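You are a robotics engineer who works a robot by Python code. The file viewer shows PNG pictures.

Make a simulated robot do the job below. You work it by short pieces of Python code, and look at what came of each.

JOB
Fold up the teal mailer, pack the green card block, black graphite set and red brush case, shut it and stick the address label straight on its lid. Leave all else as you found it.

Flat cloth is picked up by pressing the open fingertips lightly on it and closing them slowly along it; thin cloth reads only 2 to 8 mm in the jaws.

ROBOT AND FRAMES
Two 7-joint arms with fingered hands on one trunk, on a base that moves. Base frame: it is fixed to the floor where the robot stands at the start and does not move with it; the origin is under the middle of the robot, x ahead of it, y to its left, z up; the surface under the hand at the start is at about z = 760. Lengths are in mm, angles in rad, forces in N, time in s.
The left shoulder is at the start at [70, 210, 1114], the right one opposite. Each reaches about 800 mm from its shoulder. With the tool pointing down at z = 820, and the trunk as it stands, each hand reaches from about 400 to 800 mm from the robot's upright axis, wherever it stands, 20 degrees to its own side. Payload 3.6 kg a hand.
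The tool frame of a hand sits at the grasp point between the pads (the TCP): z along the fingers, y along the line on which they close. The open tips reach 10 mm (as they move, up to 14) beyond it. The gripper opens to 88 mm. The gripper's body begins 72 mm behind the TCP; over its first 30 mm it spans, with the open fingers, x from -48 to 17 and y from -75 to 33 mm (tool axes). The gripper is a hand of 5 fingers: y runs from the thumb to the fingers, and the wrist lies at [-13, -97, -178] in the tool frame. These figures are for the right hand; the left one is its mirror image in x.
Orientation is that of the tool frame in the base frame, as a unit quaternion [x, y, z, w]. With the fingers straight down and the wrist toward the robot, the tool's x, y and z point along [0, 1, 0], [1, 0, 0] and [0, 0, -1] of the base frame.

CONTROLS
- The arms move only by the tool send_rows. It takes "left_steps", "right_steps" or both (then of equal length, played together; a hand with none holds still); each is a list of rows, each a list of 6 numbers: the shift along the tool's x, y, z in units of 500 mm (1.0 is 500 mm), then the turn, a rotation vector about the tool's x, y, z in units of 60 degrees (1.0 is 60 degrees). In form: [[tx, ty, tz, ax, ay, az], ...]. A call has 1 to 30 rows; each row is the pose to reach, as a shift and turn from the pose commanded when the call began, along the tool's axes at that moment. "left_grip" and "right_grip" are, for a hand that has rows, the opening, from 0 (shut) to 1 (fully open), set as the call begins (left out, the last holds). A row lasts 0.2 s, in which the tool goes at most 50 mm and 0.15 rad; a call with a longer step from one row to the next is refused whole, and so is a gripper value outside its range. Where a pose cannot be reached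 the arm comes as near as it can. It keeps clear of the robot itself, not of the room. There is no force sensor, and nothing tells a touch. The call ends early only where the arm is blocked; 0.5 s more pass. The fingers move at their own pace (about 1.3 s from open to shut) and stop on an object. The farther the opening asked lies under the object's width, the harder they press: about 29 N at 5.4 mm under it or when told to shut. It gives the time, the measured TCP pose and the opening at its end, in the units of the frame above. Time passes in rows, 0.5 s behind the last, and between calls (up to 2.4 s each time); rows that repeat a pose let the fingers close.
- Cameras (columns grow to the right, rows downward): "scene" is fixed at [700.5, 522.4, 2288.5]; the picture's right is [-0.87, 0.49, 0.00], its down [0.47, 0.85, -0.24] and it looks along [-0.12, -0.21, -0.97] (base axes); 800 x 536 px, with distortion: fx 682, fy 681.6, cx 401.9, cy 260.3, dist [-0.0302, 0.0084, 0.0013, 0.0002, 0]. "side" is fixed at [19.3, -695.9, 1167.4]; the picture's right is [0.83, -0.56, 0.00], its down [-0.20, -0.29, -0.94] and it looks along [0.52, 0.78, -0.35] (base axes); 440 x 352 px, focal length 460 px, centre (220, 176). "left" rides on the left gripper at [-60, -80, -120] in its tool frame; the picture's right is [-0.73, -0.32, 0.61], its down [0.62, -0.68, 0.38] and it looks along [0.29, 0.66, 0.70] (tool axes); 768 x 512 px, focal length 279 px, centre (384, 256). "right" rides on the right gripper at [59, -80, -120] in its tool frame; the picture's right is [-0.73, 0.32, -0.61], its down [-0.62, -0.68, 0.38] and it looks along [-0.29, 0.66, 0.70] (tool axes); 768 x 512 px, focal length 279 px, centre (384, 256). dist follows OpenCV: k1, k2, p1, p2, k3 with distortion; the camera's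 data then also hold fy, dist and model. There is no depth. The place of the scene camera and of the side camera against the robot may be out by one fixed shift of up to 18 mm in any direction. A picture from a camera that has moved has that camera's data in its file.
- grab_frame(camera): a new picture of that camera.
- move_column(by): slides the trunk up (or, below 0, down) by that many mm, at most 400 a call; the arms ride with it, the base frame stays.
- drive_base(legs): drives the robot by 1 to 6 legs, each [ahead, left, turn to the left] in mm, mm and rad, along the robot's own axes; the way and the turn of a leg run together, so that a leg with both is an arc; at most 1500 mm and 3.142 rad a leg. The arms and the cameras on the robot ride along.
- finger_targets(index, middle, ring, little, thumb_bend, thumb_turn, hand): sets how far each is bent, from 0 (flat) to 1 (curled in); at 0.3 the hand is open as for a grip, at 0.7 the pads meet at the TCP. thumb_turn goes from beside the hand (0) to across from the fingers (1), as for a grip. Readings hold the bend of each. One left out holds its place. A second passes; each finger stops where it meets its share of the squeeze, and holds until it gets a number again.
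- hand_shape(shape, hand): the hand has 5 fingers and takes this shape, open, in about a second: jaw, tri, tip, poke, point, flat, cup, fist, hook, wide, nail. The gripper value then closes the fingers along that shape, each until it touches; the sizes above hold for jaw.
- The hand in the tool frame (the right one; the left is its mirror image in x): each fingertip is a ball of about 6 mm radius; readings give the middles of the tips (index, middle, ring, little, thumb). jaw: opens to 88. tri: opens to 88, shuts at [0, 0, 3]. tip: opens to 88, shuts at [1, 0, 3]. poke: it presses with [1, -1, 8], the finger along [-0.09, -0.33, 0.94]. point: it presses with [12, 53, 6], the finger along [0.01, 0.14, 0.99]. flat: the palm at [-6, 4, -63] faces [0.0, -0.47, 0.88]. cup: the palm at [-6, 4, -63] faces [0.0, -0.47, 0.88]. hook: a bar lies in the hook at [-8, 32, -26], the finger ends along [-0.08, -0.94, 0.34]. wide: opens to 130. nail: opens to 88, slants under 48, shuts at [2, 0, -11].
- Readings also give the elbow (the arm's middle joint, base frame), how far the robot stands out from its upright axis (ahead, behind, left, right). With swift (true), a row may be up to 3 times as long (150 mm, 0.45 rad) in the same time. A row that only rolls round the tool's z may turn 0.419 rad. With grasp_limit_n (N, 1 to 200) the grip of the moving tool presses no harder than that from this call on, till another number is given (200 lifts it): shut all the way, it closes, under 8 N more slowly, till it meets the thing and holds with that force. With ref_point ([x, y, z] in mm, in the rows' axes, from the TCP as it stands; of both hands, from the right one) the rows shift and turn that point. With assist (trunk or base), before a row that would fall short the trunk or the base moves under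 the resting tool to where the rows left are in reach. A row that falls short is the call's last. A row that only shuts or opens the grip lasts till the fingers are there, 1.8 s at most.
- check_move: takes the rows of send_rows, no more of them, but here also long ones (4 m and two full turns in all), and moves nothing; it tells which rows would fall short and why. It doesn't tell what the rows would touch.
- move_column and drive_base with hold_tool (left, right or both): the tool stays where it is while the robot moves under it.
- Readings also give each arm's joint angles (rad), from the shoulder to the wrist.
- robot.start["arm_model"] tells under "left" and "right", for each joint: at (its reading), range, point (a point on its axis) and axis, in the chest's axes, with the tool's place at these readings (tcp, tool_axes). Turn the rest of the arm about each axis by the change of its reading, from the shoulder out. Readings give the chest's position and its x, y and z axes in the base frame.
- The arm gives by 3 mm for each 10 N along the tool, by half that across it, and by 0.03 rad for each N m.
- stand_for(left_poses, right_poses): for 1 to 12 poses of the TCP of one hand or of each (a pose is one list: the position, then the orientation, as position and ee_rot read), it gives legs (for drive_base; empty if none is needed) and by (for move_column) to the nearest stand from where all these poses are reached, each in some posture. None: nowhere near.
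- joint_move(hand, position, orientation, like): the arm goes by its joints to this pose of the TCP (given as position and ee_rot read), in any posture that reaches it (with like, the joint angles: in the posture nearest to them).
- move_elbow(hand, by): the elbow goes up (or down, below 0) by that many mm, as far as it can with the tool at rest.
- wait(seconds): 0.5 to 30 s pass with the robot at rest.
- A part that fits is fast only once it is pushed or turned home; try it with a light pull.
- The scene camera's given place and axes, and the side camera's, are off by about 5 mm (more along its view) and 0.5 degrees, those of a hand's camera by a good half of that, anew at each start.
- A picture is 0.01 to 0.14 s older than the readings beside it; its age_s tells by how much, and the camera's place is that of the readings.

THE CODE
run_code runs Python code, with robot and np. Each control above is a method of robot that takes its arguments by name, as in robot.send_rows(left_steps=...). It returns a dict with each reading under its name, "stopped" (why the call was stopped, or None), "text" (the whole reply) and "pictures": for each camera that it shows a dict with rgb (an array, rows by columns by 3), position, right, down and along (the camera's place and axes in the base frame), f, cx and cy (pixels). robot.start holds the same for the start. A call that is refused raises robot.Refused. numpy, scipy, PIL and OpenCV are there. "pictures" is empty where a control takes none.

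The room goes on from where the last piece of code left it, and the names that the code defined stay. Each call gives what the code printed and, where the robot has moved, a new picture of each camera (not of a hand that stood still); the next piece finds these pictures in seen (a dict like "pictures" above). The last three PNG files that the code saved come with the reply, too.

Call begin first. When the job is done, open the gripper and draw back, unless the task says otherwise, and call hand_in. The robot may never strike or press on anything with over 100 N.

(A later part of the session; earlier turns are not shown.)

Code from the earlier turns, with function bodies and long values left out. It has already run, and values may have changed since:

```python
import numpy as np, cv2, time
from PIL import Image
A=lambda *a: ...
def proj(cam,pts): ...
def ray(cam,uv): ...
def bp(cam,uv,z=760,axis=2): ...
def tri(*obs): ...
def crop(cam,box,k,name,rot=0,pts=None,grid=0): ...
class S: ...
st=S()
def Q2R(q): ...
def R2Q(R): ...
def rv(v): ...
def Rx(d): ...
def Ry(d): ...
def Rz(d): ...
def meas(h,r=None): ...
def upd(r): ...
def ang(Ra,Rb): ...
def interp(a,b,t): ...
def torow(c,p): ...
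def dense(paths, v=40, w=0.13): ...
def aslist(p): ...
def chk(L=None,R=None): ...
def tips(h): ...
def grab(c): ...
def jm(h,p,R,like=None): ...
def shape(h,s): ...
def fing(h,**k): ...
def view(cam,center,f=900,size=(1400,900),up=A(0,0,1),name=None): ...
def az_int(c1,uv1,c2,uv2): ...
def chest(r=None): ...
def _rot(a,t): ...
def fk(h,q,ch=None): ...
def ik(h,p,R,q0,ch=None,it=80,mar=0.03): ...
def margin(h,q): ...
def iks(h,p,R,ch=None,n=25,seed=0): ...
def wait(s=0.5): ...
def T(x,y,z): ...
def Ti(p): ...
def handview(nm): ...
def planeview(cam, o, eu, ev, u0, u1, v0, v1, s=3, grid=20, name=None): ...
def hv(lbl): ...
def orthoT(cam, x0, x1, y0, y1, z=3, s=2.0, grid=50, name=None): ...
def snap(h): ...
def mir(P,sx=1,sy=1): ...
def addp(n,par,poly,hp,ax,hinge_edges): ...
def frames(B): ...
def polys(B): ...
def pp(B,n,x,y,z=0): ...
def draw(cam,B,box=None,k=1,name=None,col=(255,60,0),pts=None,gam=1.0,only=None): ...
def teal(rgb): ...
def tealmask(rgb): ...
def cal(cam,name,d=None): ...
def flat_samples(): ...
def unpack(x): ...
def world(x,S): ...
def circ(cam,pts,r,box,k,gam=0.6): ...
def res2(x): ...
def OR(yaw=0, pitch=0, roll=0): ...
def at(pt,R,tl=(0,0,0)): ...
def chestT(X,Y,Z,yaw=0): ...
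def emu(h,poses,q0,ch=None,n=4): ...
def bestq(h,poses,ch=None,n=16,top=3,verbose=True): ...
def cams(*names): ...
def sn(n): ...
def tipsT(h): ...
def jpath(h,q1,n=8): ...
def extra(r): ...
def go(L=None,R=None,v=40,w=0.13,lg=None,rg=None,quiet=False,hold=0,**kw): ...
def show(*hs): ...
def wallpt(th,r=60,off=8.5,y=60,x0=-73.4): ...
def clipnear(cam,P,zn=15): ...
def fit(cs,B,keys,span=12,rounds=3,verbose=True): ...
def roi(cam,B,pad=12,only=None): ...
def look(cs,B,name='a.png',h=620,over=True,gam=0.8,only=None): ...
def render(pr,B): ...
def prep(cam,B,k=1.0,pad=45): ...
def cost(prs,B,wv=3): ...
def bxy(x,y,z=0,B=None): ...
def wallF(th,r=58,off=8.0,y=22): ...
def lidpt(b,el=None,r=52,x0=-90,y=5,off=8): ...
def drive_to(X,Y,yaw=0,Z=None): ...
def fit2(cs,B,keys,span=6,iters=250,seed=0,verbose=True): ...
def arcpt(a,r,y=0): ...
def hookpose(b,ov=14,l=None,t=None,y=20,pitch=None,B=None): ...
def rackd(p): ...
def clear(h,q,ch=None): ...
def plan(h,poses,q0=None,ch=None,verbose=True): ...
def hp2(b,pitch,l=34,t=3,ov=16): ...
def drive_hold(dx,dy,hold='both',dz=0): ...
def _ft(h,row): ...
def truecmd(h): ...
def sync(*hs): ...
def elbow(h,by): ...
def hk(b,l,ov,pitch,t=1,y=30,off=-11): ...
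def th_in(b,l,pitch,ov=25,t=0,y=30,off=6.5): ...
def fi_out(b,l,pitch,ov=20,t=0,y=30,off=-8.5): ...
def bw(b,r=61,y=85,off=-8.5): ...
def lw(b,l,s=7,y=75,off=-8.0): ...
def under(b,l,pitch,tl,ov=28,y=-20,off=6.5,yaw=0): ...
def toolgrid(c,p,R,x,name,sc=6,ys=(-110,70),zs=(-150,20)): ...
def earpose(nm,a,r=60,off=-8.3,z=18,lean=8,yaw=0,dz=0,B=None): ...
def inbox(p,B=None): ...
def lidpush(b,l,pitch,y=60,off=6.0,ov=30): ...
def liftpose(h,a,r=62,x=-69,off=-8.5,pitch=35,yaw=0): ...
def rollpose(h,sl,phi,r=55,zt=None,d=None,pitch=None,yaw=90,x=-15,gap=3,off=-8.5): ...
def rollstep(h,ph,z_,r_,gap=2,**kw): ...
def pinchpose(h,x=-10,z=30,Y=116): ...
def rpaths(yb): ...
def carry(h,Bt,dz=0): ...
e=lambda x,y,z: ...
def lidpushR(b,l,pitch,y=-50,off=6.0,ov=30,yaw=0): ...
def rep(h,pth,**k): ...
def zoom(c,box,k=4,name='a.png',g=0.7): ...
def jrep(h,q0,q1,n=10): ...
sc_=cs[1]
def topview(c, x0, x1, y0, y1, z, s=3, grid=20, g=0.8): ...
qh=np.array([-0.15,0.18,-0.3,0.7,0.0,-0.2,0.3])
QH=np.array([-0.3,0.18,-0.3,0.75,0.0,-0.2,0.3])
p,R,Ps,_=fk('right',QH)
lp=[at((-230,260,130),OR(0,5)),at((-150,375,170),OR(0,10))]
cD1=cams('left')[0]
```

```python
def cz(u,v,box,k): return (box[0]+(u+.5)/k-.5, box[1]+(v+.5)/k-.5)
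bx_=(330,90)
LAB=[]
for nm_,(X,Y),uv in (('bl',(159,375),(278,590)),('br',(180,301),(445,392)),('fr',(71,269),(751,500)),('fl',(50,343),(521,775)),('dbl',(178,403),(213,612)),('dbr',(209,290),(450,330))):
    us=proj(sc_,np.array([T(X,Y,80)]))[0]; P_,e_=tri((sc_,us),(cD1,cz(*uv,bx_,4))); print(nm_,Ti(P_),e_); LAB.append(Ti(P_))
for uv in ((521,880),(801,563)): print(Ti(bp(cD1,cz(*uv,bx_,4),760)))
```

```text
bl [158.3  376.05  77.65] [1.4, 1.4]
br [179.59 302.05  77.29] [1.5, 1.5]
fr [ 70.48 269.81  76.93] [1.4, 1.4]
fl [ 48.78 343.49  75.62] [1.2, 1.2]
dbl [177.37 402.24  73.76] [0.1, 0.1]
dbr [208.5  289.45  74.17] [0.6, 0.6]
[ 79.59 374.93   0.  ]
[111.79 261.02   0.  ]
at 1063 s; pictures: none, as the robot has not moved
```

```python
drive_to(-345,160)
drive_hold(0,0,'left',-90); sync()
Rg=OR(2.6,0)
lp=[at((250,340,140),OR(2.6,4)),at((310,310,70),Rg)]; rep('left',lp+[at((310,310,4),Rg)])
go(L=lp,v=25)
cG=cams('left')[0]
Image.fromarray(topview(cG,220,420,210,430,12,s=4)).save('a.png')
```

```text
[]
chest [-338.4   162.24  561.5 ] 0.6132403123548187
left T [187.  363.8 168.7] err [ 0.2 -0.4 -0.4] rot [-0.1  0.2  0.1] w 129.1 q [ 0.19  0.54 -0.49  1.86  0.11 -1.06  0.65] elb [-193.  521.  301.]
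right T [-228.7  -73.6 -216.3] err [-1.  -0.2  0. ] rot [-0.  -0.1  0. ] w 82.0 q [-0.3   0.18 -0.31  0.75  0.01 -0.19  0.3 ] elb [-335.  -98.  263.]
[]
chest [-339.  162.  471.] rack 212
left T [187.5 365.3 168.7] err [ 0.8  1.1 -0.4] rot [-0.1  0.2  0.1] w 129.1 q [ 0.3   0.59 -0.44  2.05  0.23 -1.32  0.63] elb [-169.  534.  228.]
right T [-228.4  -73.8 -307. ] err [ -0.7  -0.4 -90.7] rot [-0.  -0.1  0. ] w 82.0 q [-0.3   0.18 -0.3   0.75  0.02 -0.2   0.29] elb [-335.  -96.  174.]
left err 0.0/0.0 margins [1.67 0.55 1.94 0.83 2.63 0.1  2.42] rack 999 end q [ 0.69  0.15 -0.62  0.86  0.18 -0.84  0.53] elb [-59. 402. 251.]
  q5 [0.2, 0.2, 0.2, 0.2] q6 [-1.3, -1.2, -1.1, -0.8]
left T [309.6 308.4  68.9] err [-0.4 -1.6 -1.1] rot [-0.1  0.1 -0. ] w 129.1 q [ 0.68  0.21 -0.58  1.14  0.2  -1.07  0.53] elb [-63. 423. 250.]
at 1073 s; pictures: scene, right, left, side, a.png
```

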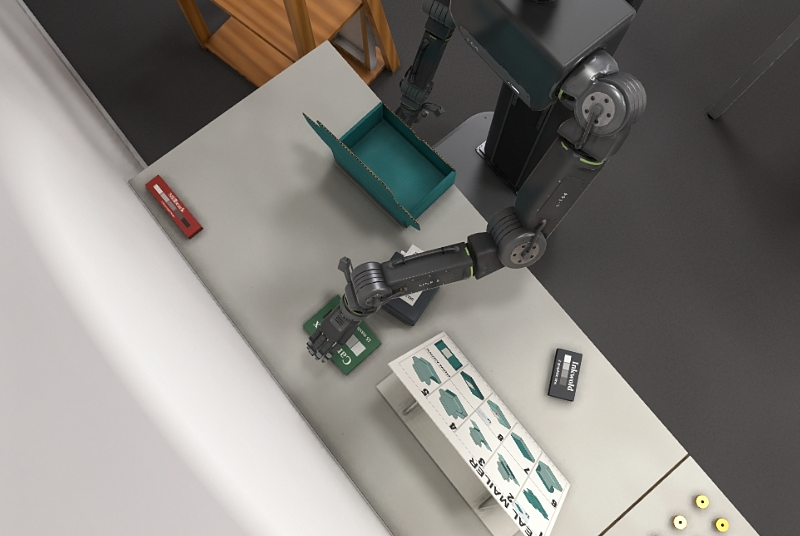

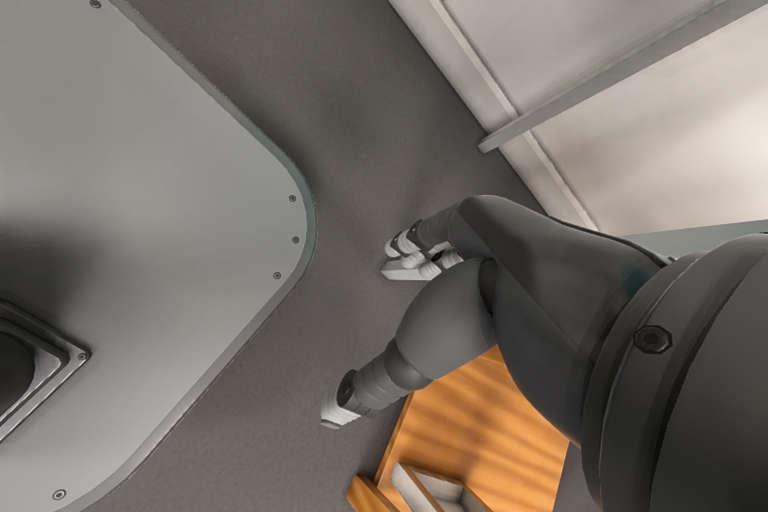

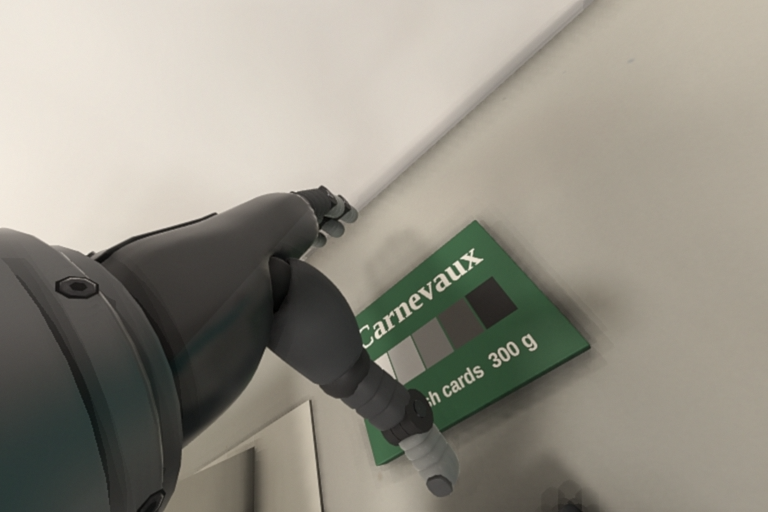

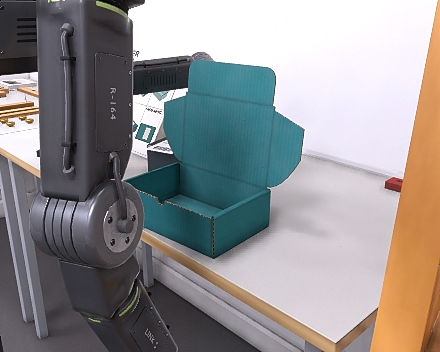

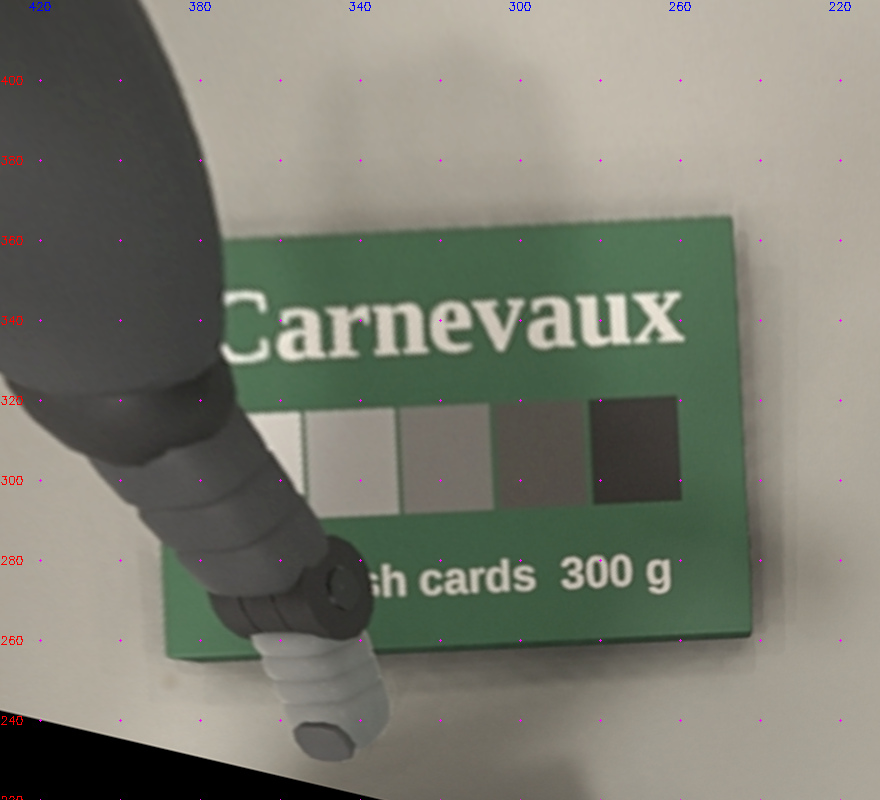

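```python
P_,e_=tri((cG,(590.5,346)),(cD1,cz(580,297,bx_,4))); print(Ti(P_),e_)
print(Ti(bp(cD1,cz(594,313,bx_,4),760)))
for g in (0.8,0.88):
    go(lg=g,hold=4,quiet=True); print(g,st.last['left_grip_width'],st.last['left_fingertips'])
```

```text
[260.98 243.29  14.61] [1.0, 1.0]
[268.03 242.22   0.  ]
0.8 101.0 [[-5.0, 57.5, -1.6], [8.4, 58.0, -1.9], [22.7, 59.4, -4.8], [36.2, 55.6, -20.8], [0.2, -58.2, -3.1]]
0.88 114.7 [[-4.4, 61.9, -5.9], [8.8, 63.2, -4.2], [22.9, 63.1, -8.1], [36.9, 60.4, -25.3], [-0.1, -63.5, -6.0]]
at 1079 s; pictures: scene, left, side
```

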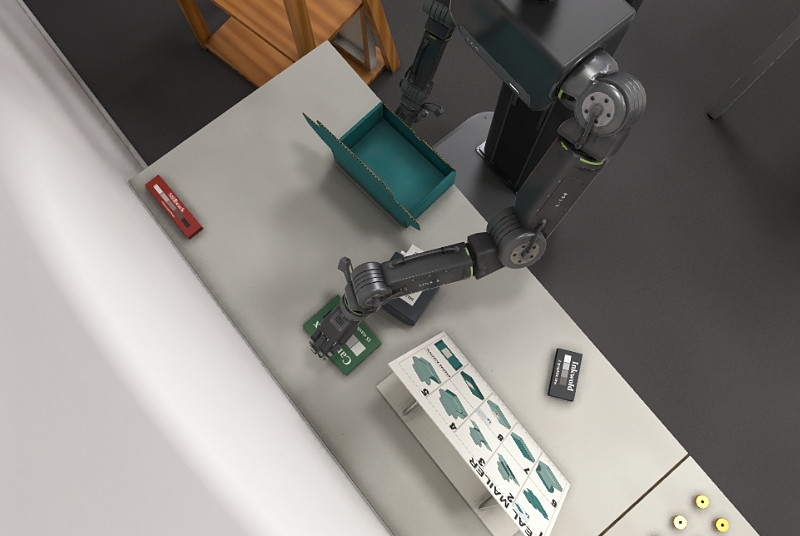

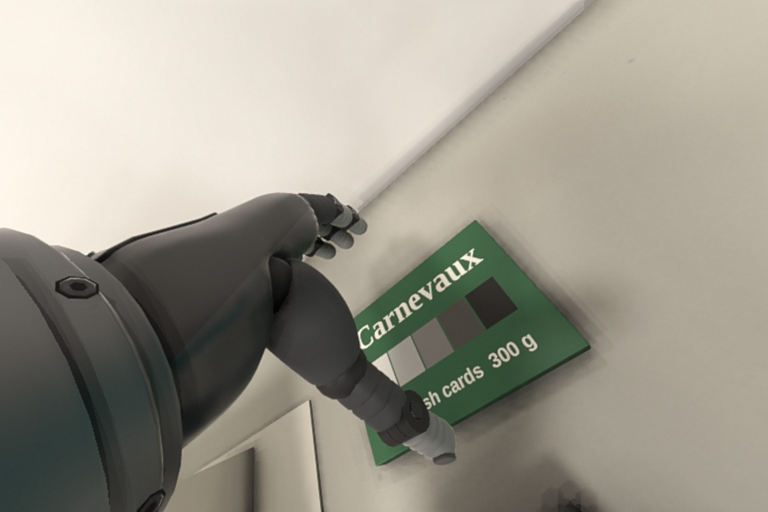

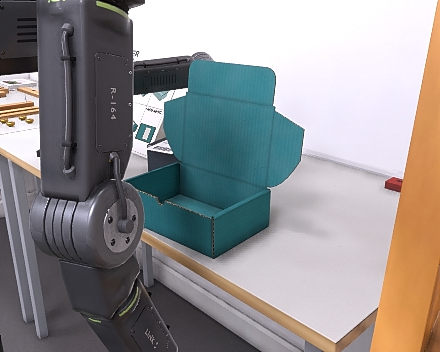

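```python
Rg=OR(2.4,0); gx,gy=311,312
go(L=[at((gx,gy,30),Rg)],lg=0.93,v=15,quiet=True); go(L=[at((gx,gy,5),Rg)],v=7)
print(tipsT('left'))
go(lg=0.6,hold=5); print(st.last['left_fingertips'])
go(L=[at((gx,gy,22),Rg)],v=5); print(st.last['left_fingertips'])
cG2=cams('left')[0]
```

```text
left T [311.  312.9   4.5] err [-0.   0.9 -0.5] rot [-0.  -0.   0.2] w 120.0 q [ 0.68  0.15 -0.59  0.88  0.16 -0.85  0.52] elb [-63. 402. 250.]
[[376.7  311.51  12.8 ]
 [377.67 325.07  10.7 ]
 [375.65 338.49  15.7 ]
 [372.2  352.54  33.7 ]
 [244.35 309.41  13.2 ]]
left T [311.1 311.6   8.3] err [ 0.1 -0.4  3.3] rot [-0.  -0.   0.2] w 94.5 q [ 0.68  0.15 -0.59  0.89  0.17 -0.85  0.52] elb [-61. 404. 250.]
[[-4.9, 54.0, -0.1], [8.6, 54.0, 1.2], [23.6, 54.4, -1.9], [35.9, 41.9, -12.8], [-0.3, -59.0, -2.3]]
left T [310.6 312.7  21.3] err [-0.4  0.7 -0.7] rot [-0.1  0.2  0.2] w 76.4 q [ 0.67  0.17 -0.59  0.96  0.17 -0.91  0.51] elb [-60. 408. 250.]
[[-5.5, 42.8, 4.3], [8.8, 43.4, 2.6], [24.1, 43.7, 0.0], [36.6, 42.9, -13.4], [0.0, -46.2, 2.1]]
at 1088 s; pictures: scene, left, side
```

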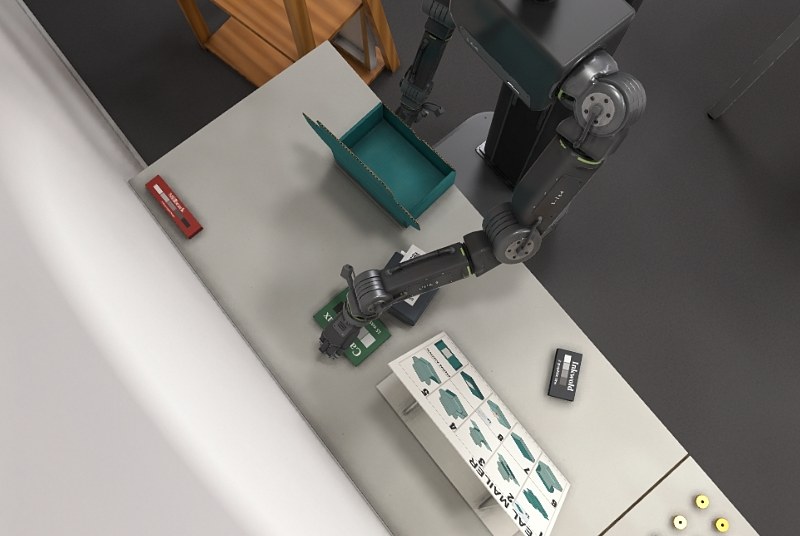

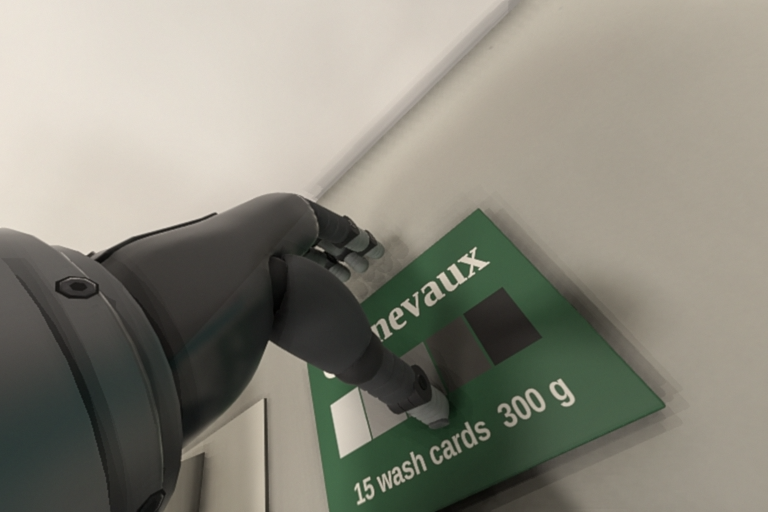

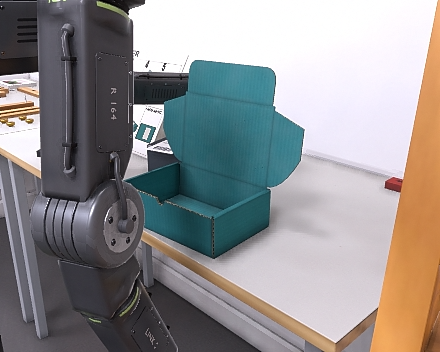

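```python
print(tipsT('left'))
go(L=[at((gx,gy,70),Rg)],v=15,lg=0.95)
cG=cams('left')[0]; sc2=cams('scene')[0]
Image.fromarray(topview(cG,180,400,210,430,13,s=4)).save('a.png')
```

```text
[[353.62 309.21  16.82]
 [353.57 323.52  18.5 ]
 [353.18 338.82  21.09]
 [351.86 351.29  34.48]
 [264.47 310.6   19.4 ]]
left T [310.8 312.1  69.5] err [-0.2  0.1 -0.5] rot [-0.1  0.1  0.2] w 124.4 q [ 0.67  0.21 -0.57  1.14  0.19 -1.07  0.51] elb [-65. 421. 250.]
at 1092 s; pictures: scene, left, side, a.png
```

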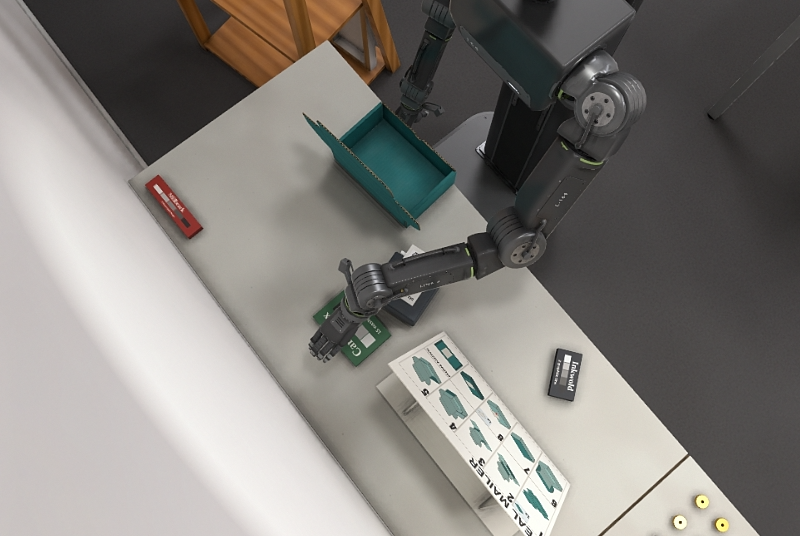

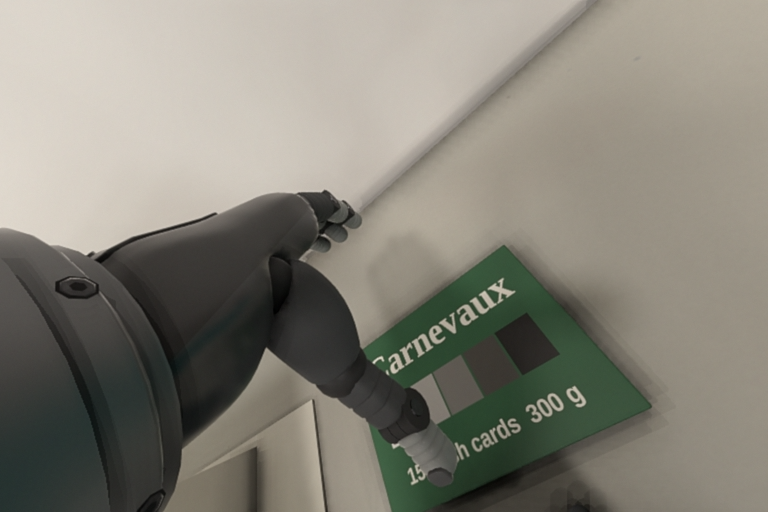

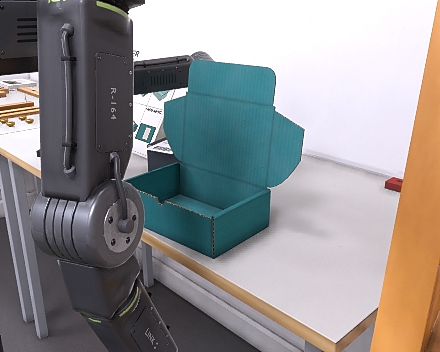

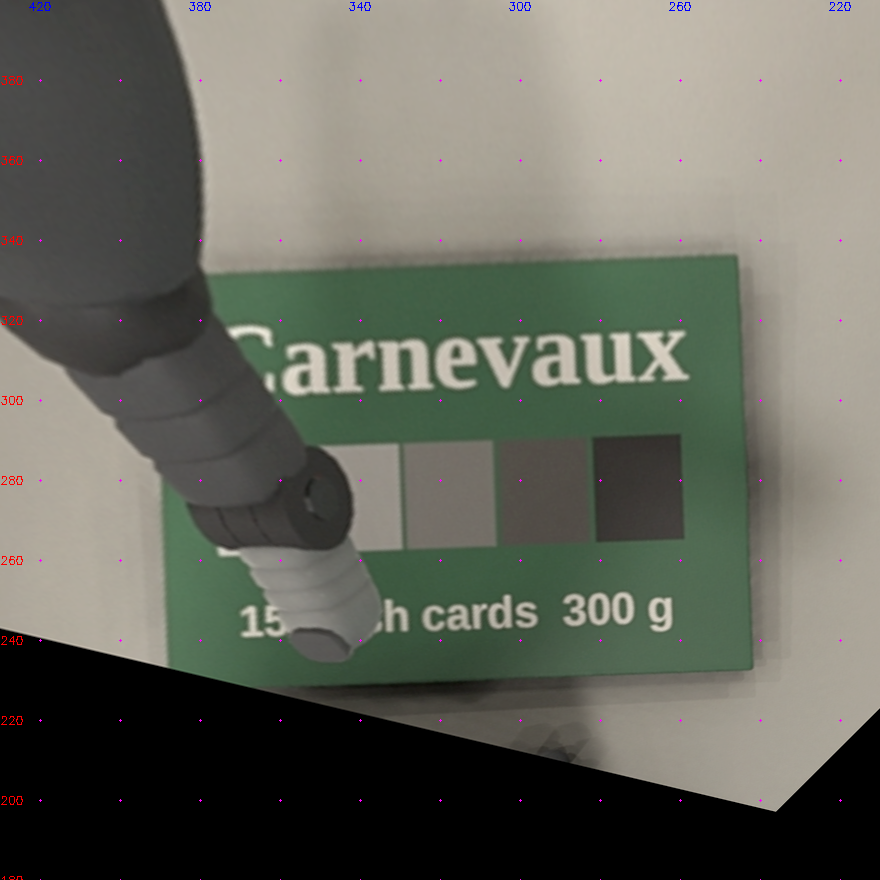

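```python
go(L=[at((285,312,70),Rg)],v=15,quiet=True,grasp_limit_n=12)
for tb,fb in ((0.27,0.22),(0.3,0.15)):
    fing('left',index=fb,middle=fb,ring=fb,little=fb,thumb_bend=tb,thumb_turn=1); wait(1); print(tb,fb,st.last['left_fingertips'])
```

```text
0.27 0.22 [[-5.8, 55.8, -1.4], [9.4, 61.3, 0.7], [24.1, 60.2, -3.2], [38.0, 52.1, -18.9], [0.4, -52.9, 0.3]]
0.3 0.15 [[-6.3, 67.9, -7.5], [9.8, 70.7, -2.6], [24.8, 67.5, -7.7], [38.6, 52.9, -18.9], [0.0, -50.7, 1.4]]
at 1099 s; pictures: scene, left, side
```

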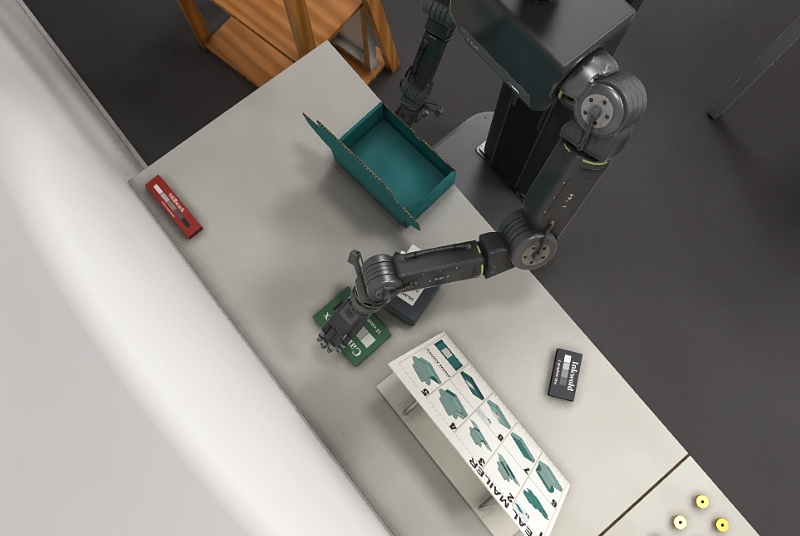

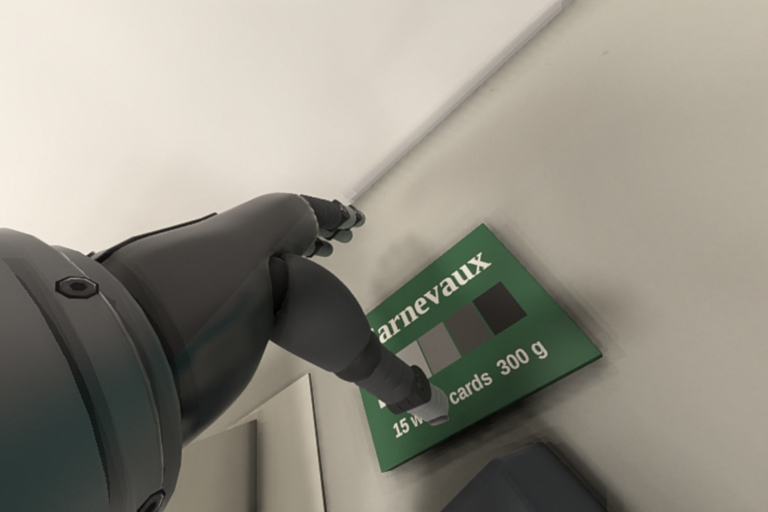

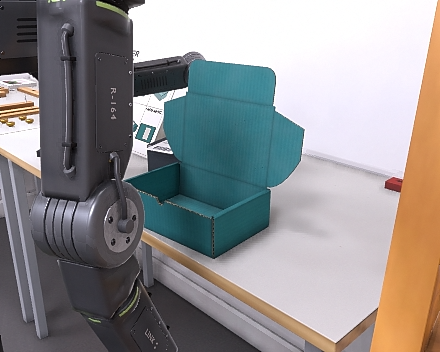

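```python
def toolpt(h,c,uv,x):
    p,R=meas(h); o=R.T@(np.array(c['position'])-p); d=R.T@ray(c,uv); t=(x-o[0])/d[0]; return o+t*d
def fingerpics(tag):
    c=cams('left')[0]; p,R=meas('left'); ims=[]
    for box in ((280,170,420,290),(340,340,480,500)):
        k=6 if box[1]<200 else 4.5
        im=zoom(c,box,k,None,0.55).copy()
        for t_,xx in ((st.last['left_fingertips'][0],-5),(st.last['left_fingertips'][4],0)):
            t_=np.array(t_); 
            for sl_,col in ((0,(255,0,0)),(15,(0,200,0)),(30,(0,0,255))):
                s_=-np.sign(t_[1]); e_=t_+22*A(0,s_*np.sin(np.radians(sl_)),-np.cos(np.radians(sl_)))
                a_,b_=proj(c,np.array([p+R@t_,p+R@e_])); f_=lambda u:(int((u[0]-box[0]+.5)*k),int((u[1]-box[1]+.5)*k))
                cv2.line(im,f_(a_),f_(b_),col,1)
        ims.append(im)
    return np.hstack(ims)
fing('left',index=.19,middle=.21,ring=.2,little=.2,thumb_bend=.27); wait(1); print(st.last['left_fingertips']); i1=fingerpics('a')
shape('left','wide'); go(lg=0.82,hold=4,quiet=True); print(st.last['left_fingertips']); i2=fingerpics('b')
Image.fromarray(i1).save('a.png'); Image.fromarray(i2).save('b.png')
```

```text
[[-7.6, 62.7, -3.6], [9.8, 63.3, 0.7], [24.4, 61.9, -4.8], [39.7, 53.5, -20.1], [-0.2, -52.2, 0.6]]
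[[-5.9, 58.0, -3.1], [9.8, 58.4, -2.1], [23.2, 60.0, -4.7], [36.6, 57.6, -23.3], [0.3, -59.2, -3.8]]
at 1107 s; pictures: scene, left, side, a.png, b.png
```

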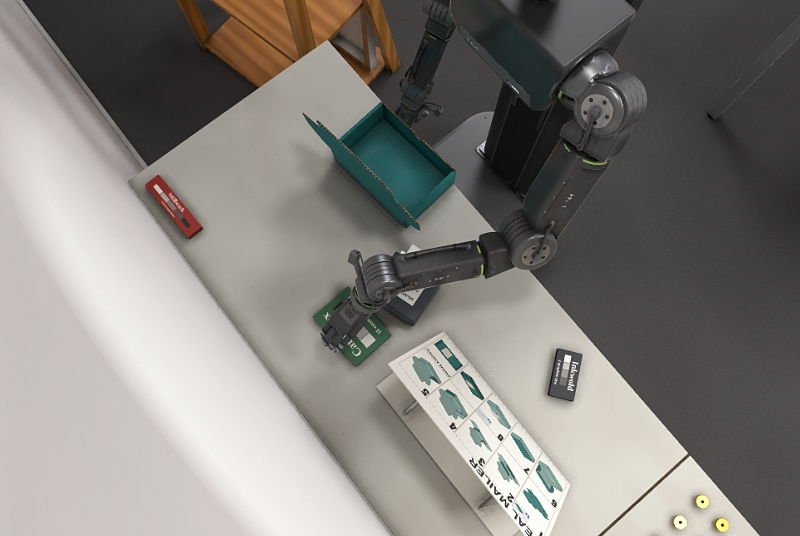

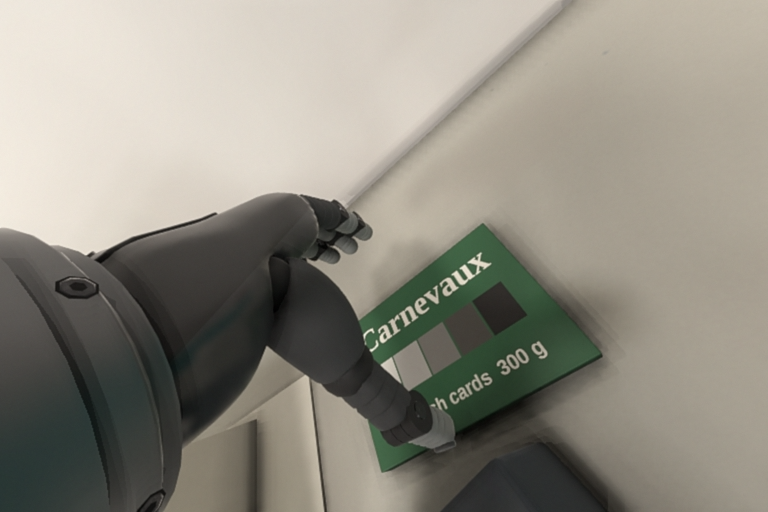

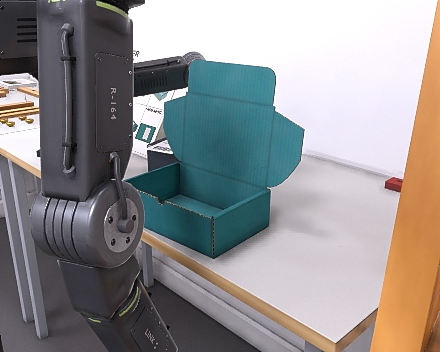

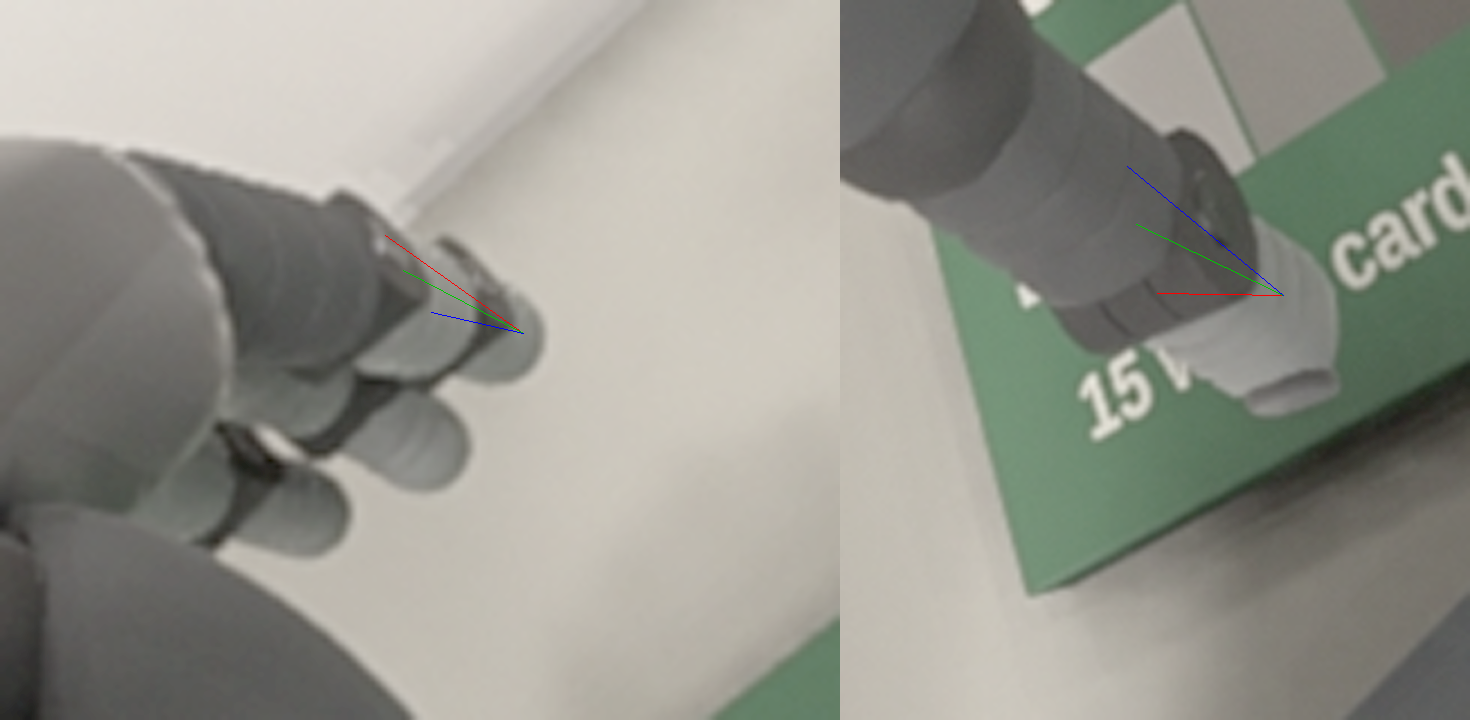

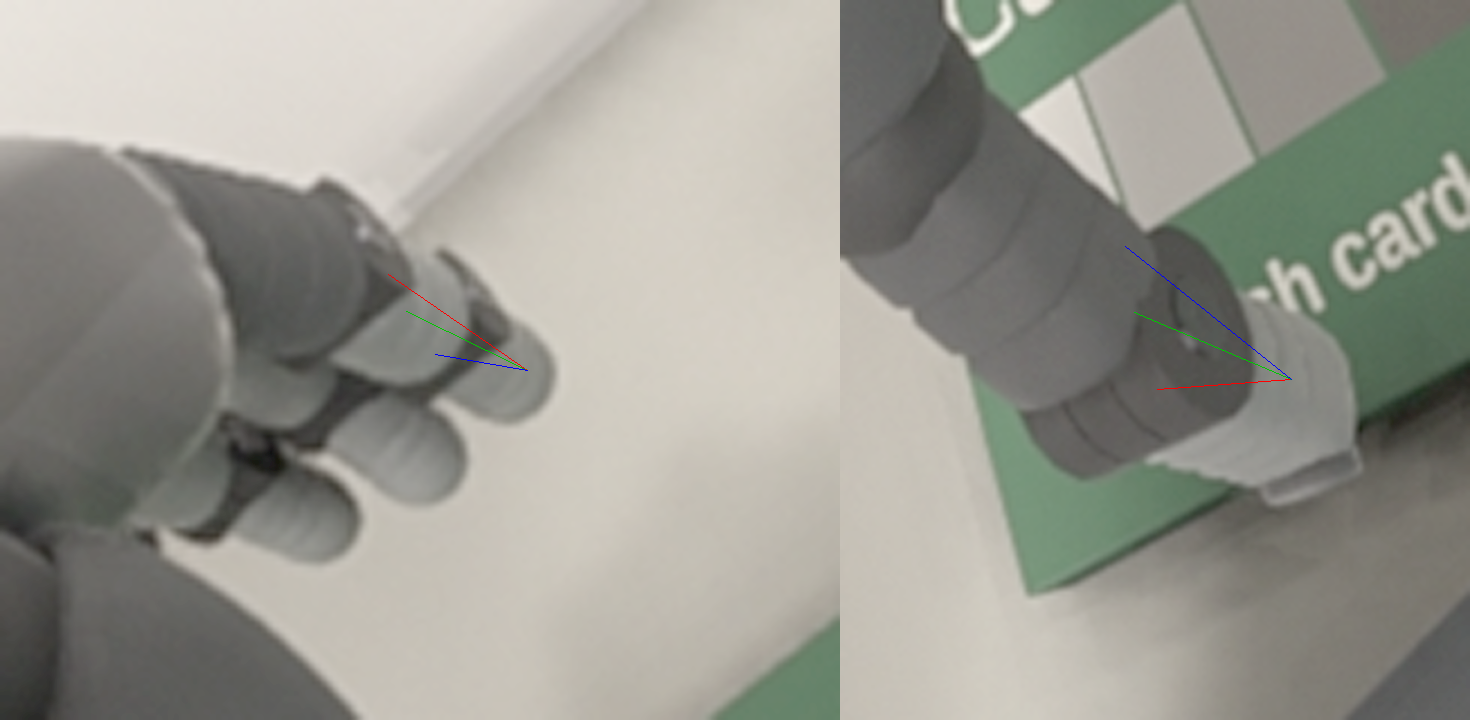

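```python
c=cams('left')[0]
Q=[Ti(bp(c,uv,769.5)) for uv in ((484,223.5),(602,355),(381,471))]; print(Q)
ctr=(Q[0]+Q[2])/2; e_=Q[1]-Q[2]; yw=np.degrees(np.arctan2(e_[0],-e_[1])); print(ctr,yw,np.linalg.norm(Q[0]-Q[1]),np.linalg.norm(e_))
Rg=OR(yw,0.7); gx,gy=ctr[0]+1,ctr[1]-3
go(L=[at((gx,gy,25),Rg)],lg=0.9,v=15,quiet=True); print(tipsT('left'))
go(L=[at((gx,gy,2),Rg)],v=6); print(tipsT('left'))
```

```text
[array([337.56, 246.5 ,   9.5 ]), array([231.66, 243.12,   9.5 ]), array([227.54, 392.87,   9.5 ])]
[282.55 319.69   9.5 ] 1.5761932391565938 105.94657412528696 149.81022013731018
[[345.61 312.29  33.23]
 [345.37 328.29  32.57]
 [345.68 341.71  34.72]
 [340.09 355.93  52.11]
 [217.18 315.44  31.49]]
left T [282.6 318.3   1.8] err [-1.   1.7 -0.2] rot [-0.2  0.1 -0.1] w 116.4 q [ 0.56  0.23 -0.6   1.09  0.16 -0.89  0.55] elb [-89. 427. 233.]
[[346.64 313.54   9.53]
 [346.43 329.54   8.87]
 [346.76 342.96  11.02]
 [341.19 357.19  28.41]
 [218.22 316.88   7.79]]
at 1112 s; pictures: scene, left, side
```

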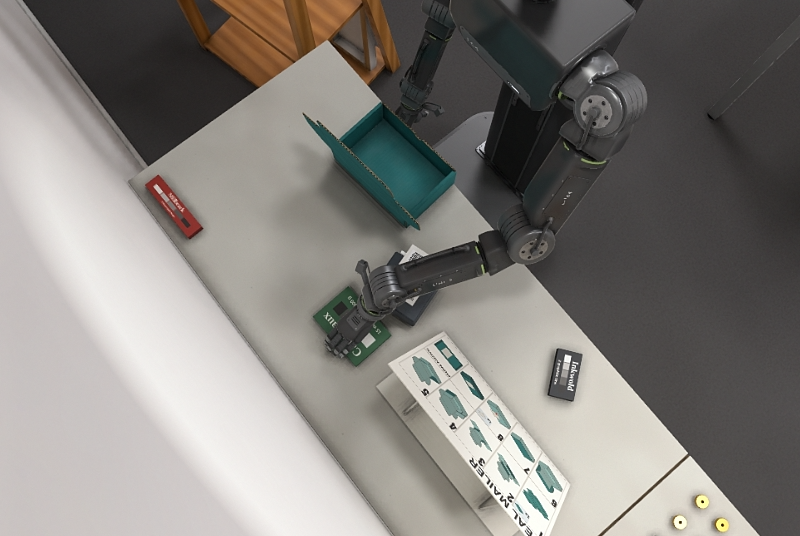

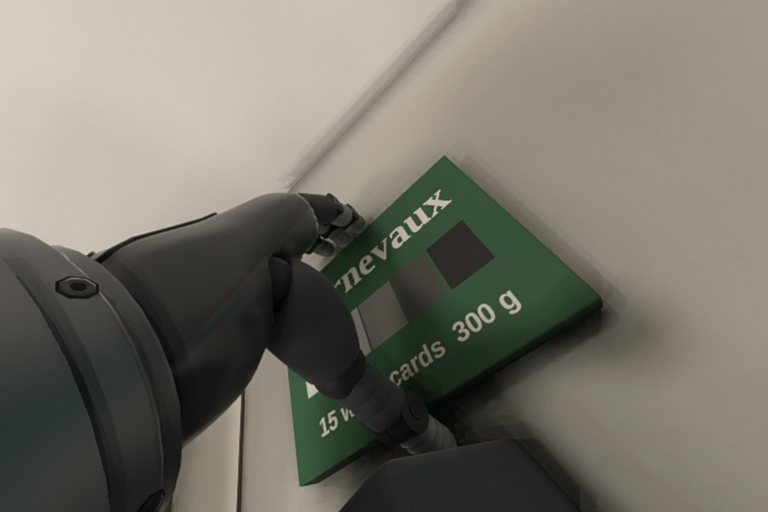

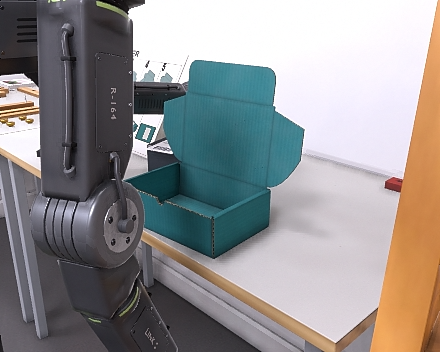

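```python
go(L=[at((gx,gy,0.5),Rg),at((gx+40,gy+1,0.5),Rg)],v=6); print(tipsT('left'))
c=cams('left')[0]; zoom(c,(420,200,680,400),4,'a.png',0.5);
```

```text
left T [324.  318.4   1.5] err [0.4 0.7 1. ] rot [-0.2  0.1 -0.1] w 116.9 q [ 0.73  0.13 -0.6   0.77  0.21 -0.77  0.47] elb [-50. 398. 260.]
[[388.04 313.56   9.23]
 [387.83 329.56   8.57]
 [388.15 342.98  10.72]
 [382.59 357.21  28.11]
 [258.3  316.98   8.88]]
at 1116 s; pictures: scene, left, side, a.png
```

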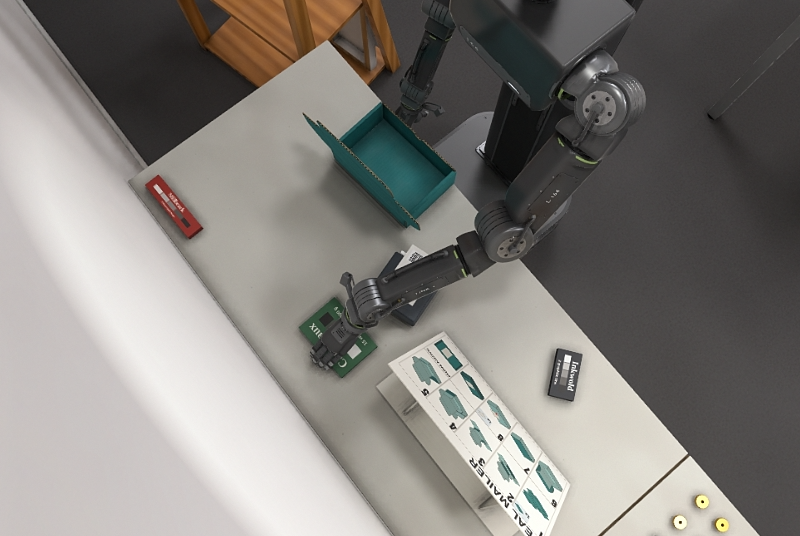

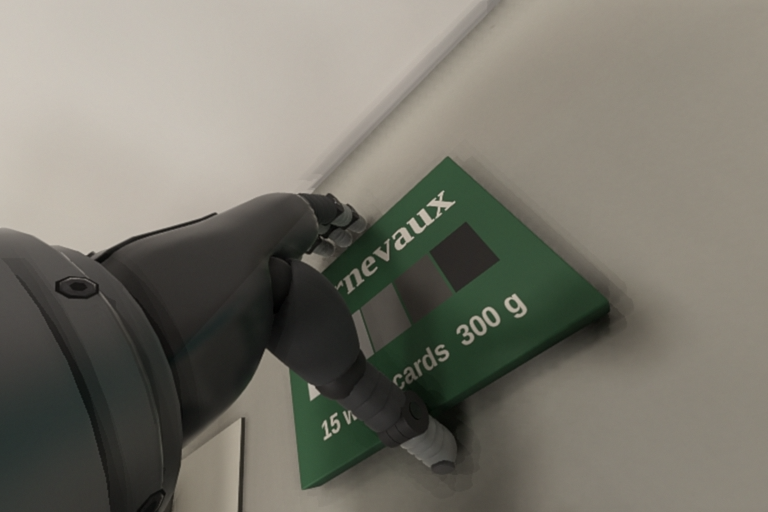

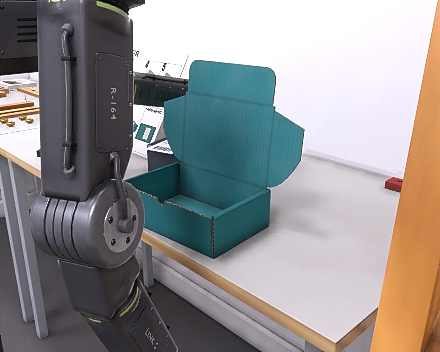

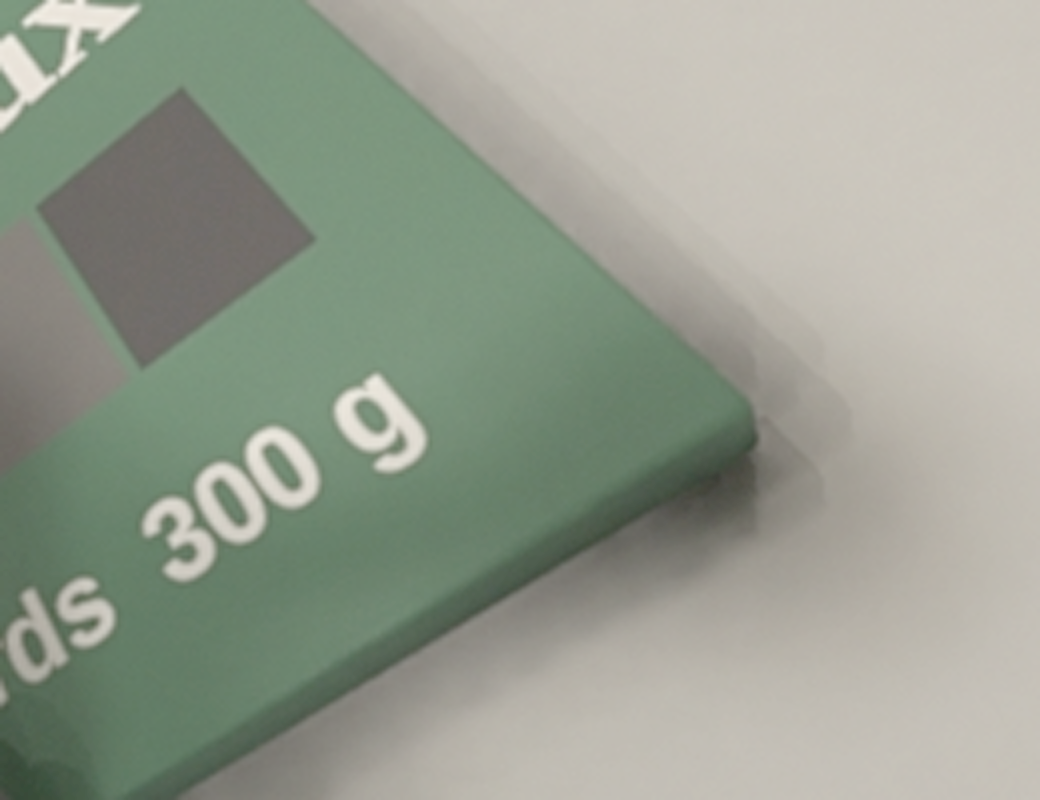

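```python
b0=Ti(bp(c,cz(758,442,(420,200),4),760)); 
for h_ in (8,10,12,14): print(h_,Ti(bp(c,cz(748,403,(420,200),4),760+h_))-b0)
gx,gy=gx+38,gy+1
go(L=[at((gx,gy,1),Rg)],v=6,quiet=True)
go(lg=0.73,hold=6,grasp_limit_n=10); print(tipsT('left'),st.last['left_fingertips'])
go(L=[at((gx,gy,12),Rg)],v=3); print(st.last['left_fingertips'])
c2=cams('left')[0]
```

```text
8 [ 1.01 -0.44  8.  ]
10 [ 0.5  -0.14 10.  ]
12 [ 0.    0.17 12.  ]
14 [-0.5   0.47 14.  ]
left T [321.9 317.2   3.7] err [ 0.4 -0.5  2.7] rot [-0.2 -0.3 -0.2] w 104.6 q [ 0.72  0.14 -0.6   0.79  0.2  -0.78  0.47] elb [-53. 400. 255.]
[[379.9  313.74   7.38]
 [379.66 327.54   7.02]
 [377.49 342.19   7.13]
 [371.93 354.72  22.09]
 [264.61 316.48   5.44]] [[-4.9, 57.9, -2.7], [8.9, 58.0, -2.4], [23.6, 56.2, -2.6], [36.2, 51.2, -17.7], [0.7, -57.3, -2.7]]
left T [319.4 318.1  11.8] err [-2.2  0.5 -0.2] rot [-0.2 -0.  -0.2] w 102.9 q [ 0.7   0.16 -0.59  0.86  0.2  -0.82  0.47] elb [-55. 406. 258.]
[[-6.2, 57.4, -2.3], [9.1, 56.7, -2.2], [23.3, 56.2, -2.8], [36.2, 51.2, -17.7], [0.9, -58.0, -3.5]]
at 1122 s; pictures: scene, left, side
```

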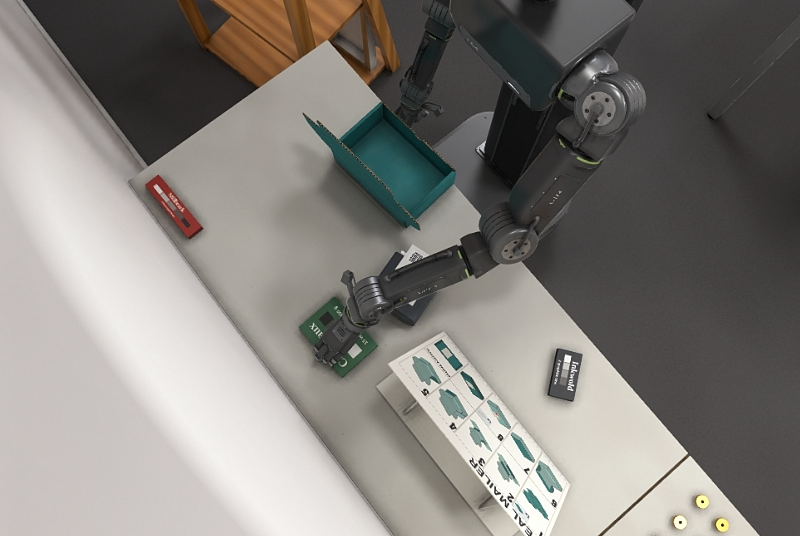

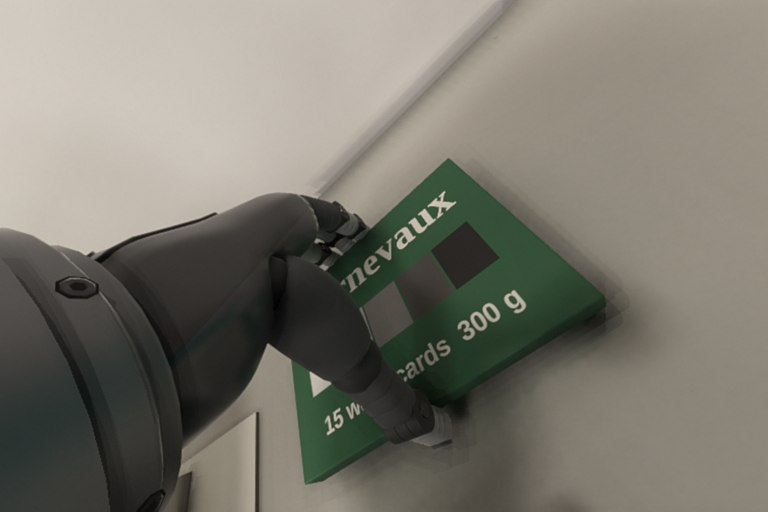

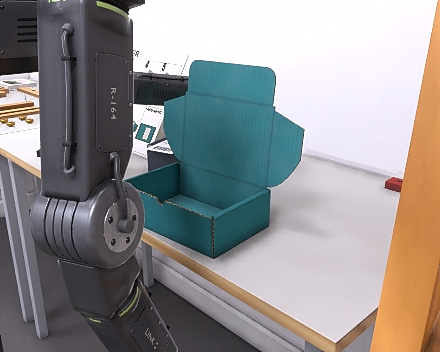

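```python
def gcorners(c):
    im=c['rgb'].astype(int); m=((im[...,1]-im[...,0]>12)&(im[...,1]-im[...,2]>4)).astype(np.uint8)
    m=cv2.morphologyEx(m,cv2.MORPH_OPEN,np.ones((3,3))); ys,xs=np.nonzero(m)
    return [(int(xs[i]),int(ys[i])) for i in (np.argmin(ys),np.argmax(xs),np.argmax(ys))],len(xs)
print(gcorners(c2))
go(L=[at((gx,gy,25),Rg)],v=4); print(gcorners(cams('left')[0])); wait(6); print(gcorners(cams('left')[0]),st.last['left_grip_width'])
```

```text
([(446, 161), (603, 297), (304, 483)], 29813)
left T [322.  318.   25.4] err [0.4 0.3 0.4] rot [-0.2 -0.  -0.2] w 102.0 q [ 0.7   0.17 -0.59  0.91  0.21 -0.87  0.47] elb [-55. 411. 255.]
([(448, 161), (604, 301), (304, 484)], 30928)
([(447, 160), (604, 297), (306, 484)], 29690) 102.2
at 1132 s; pictures: scene, left, side
```

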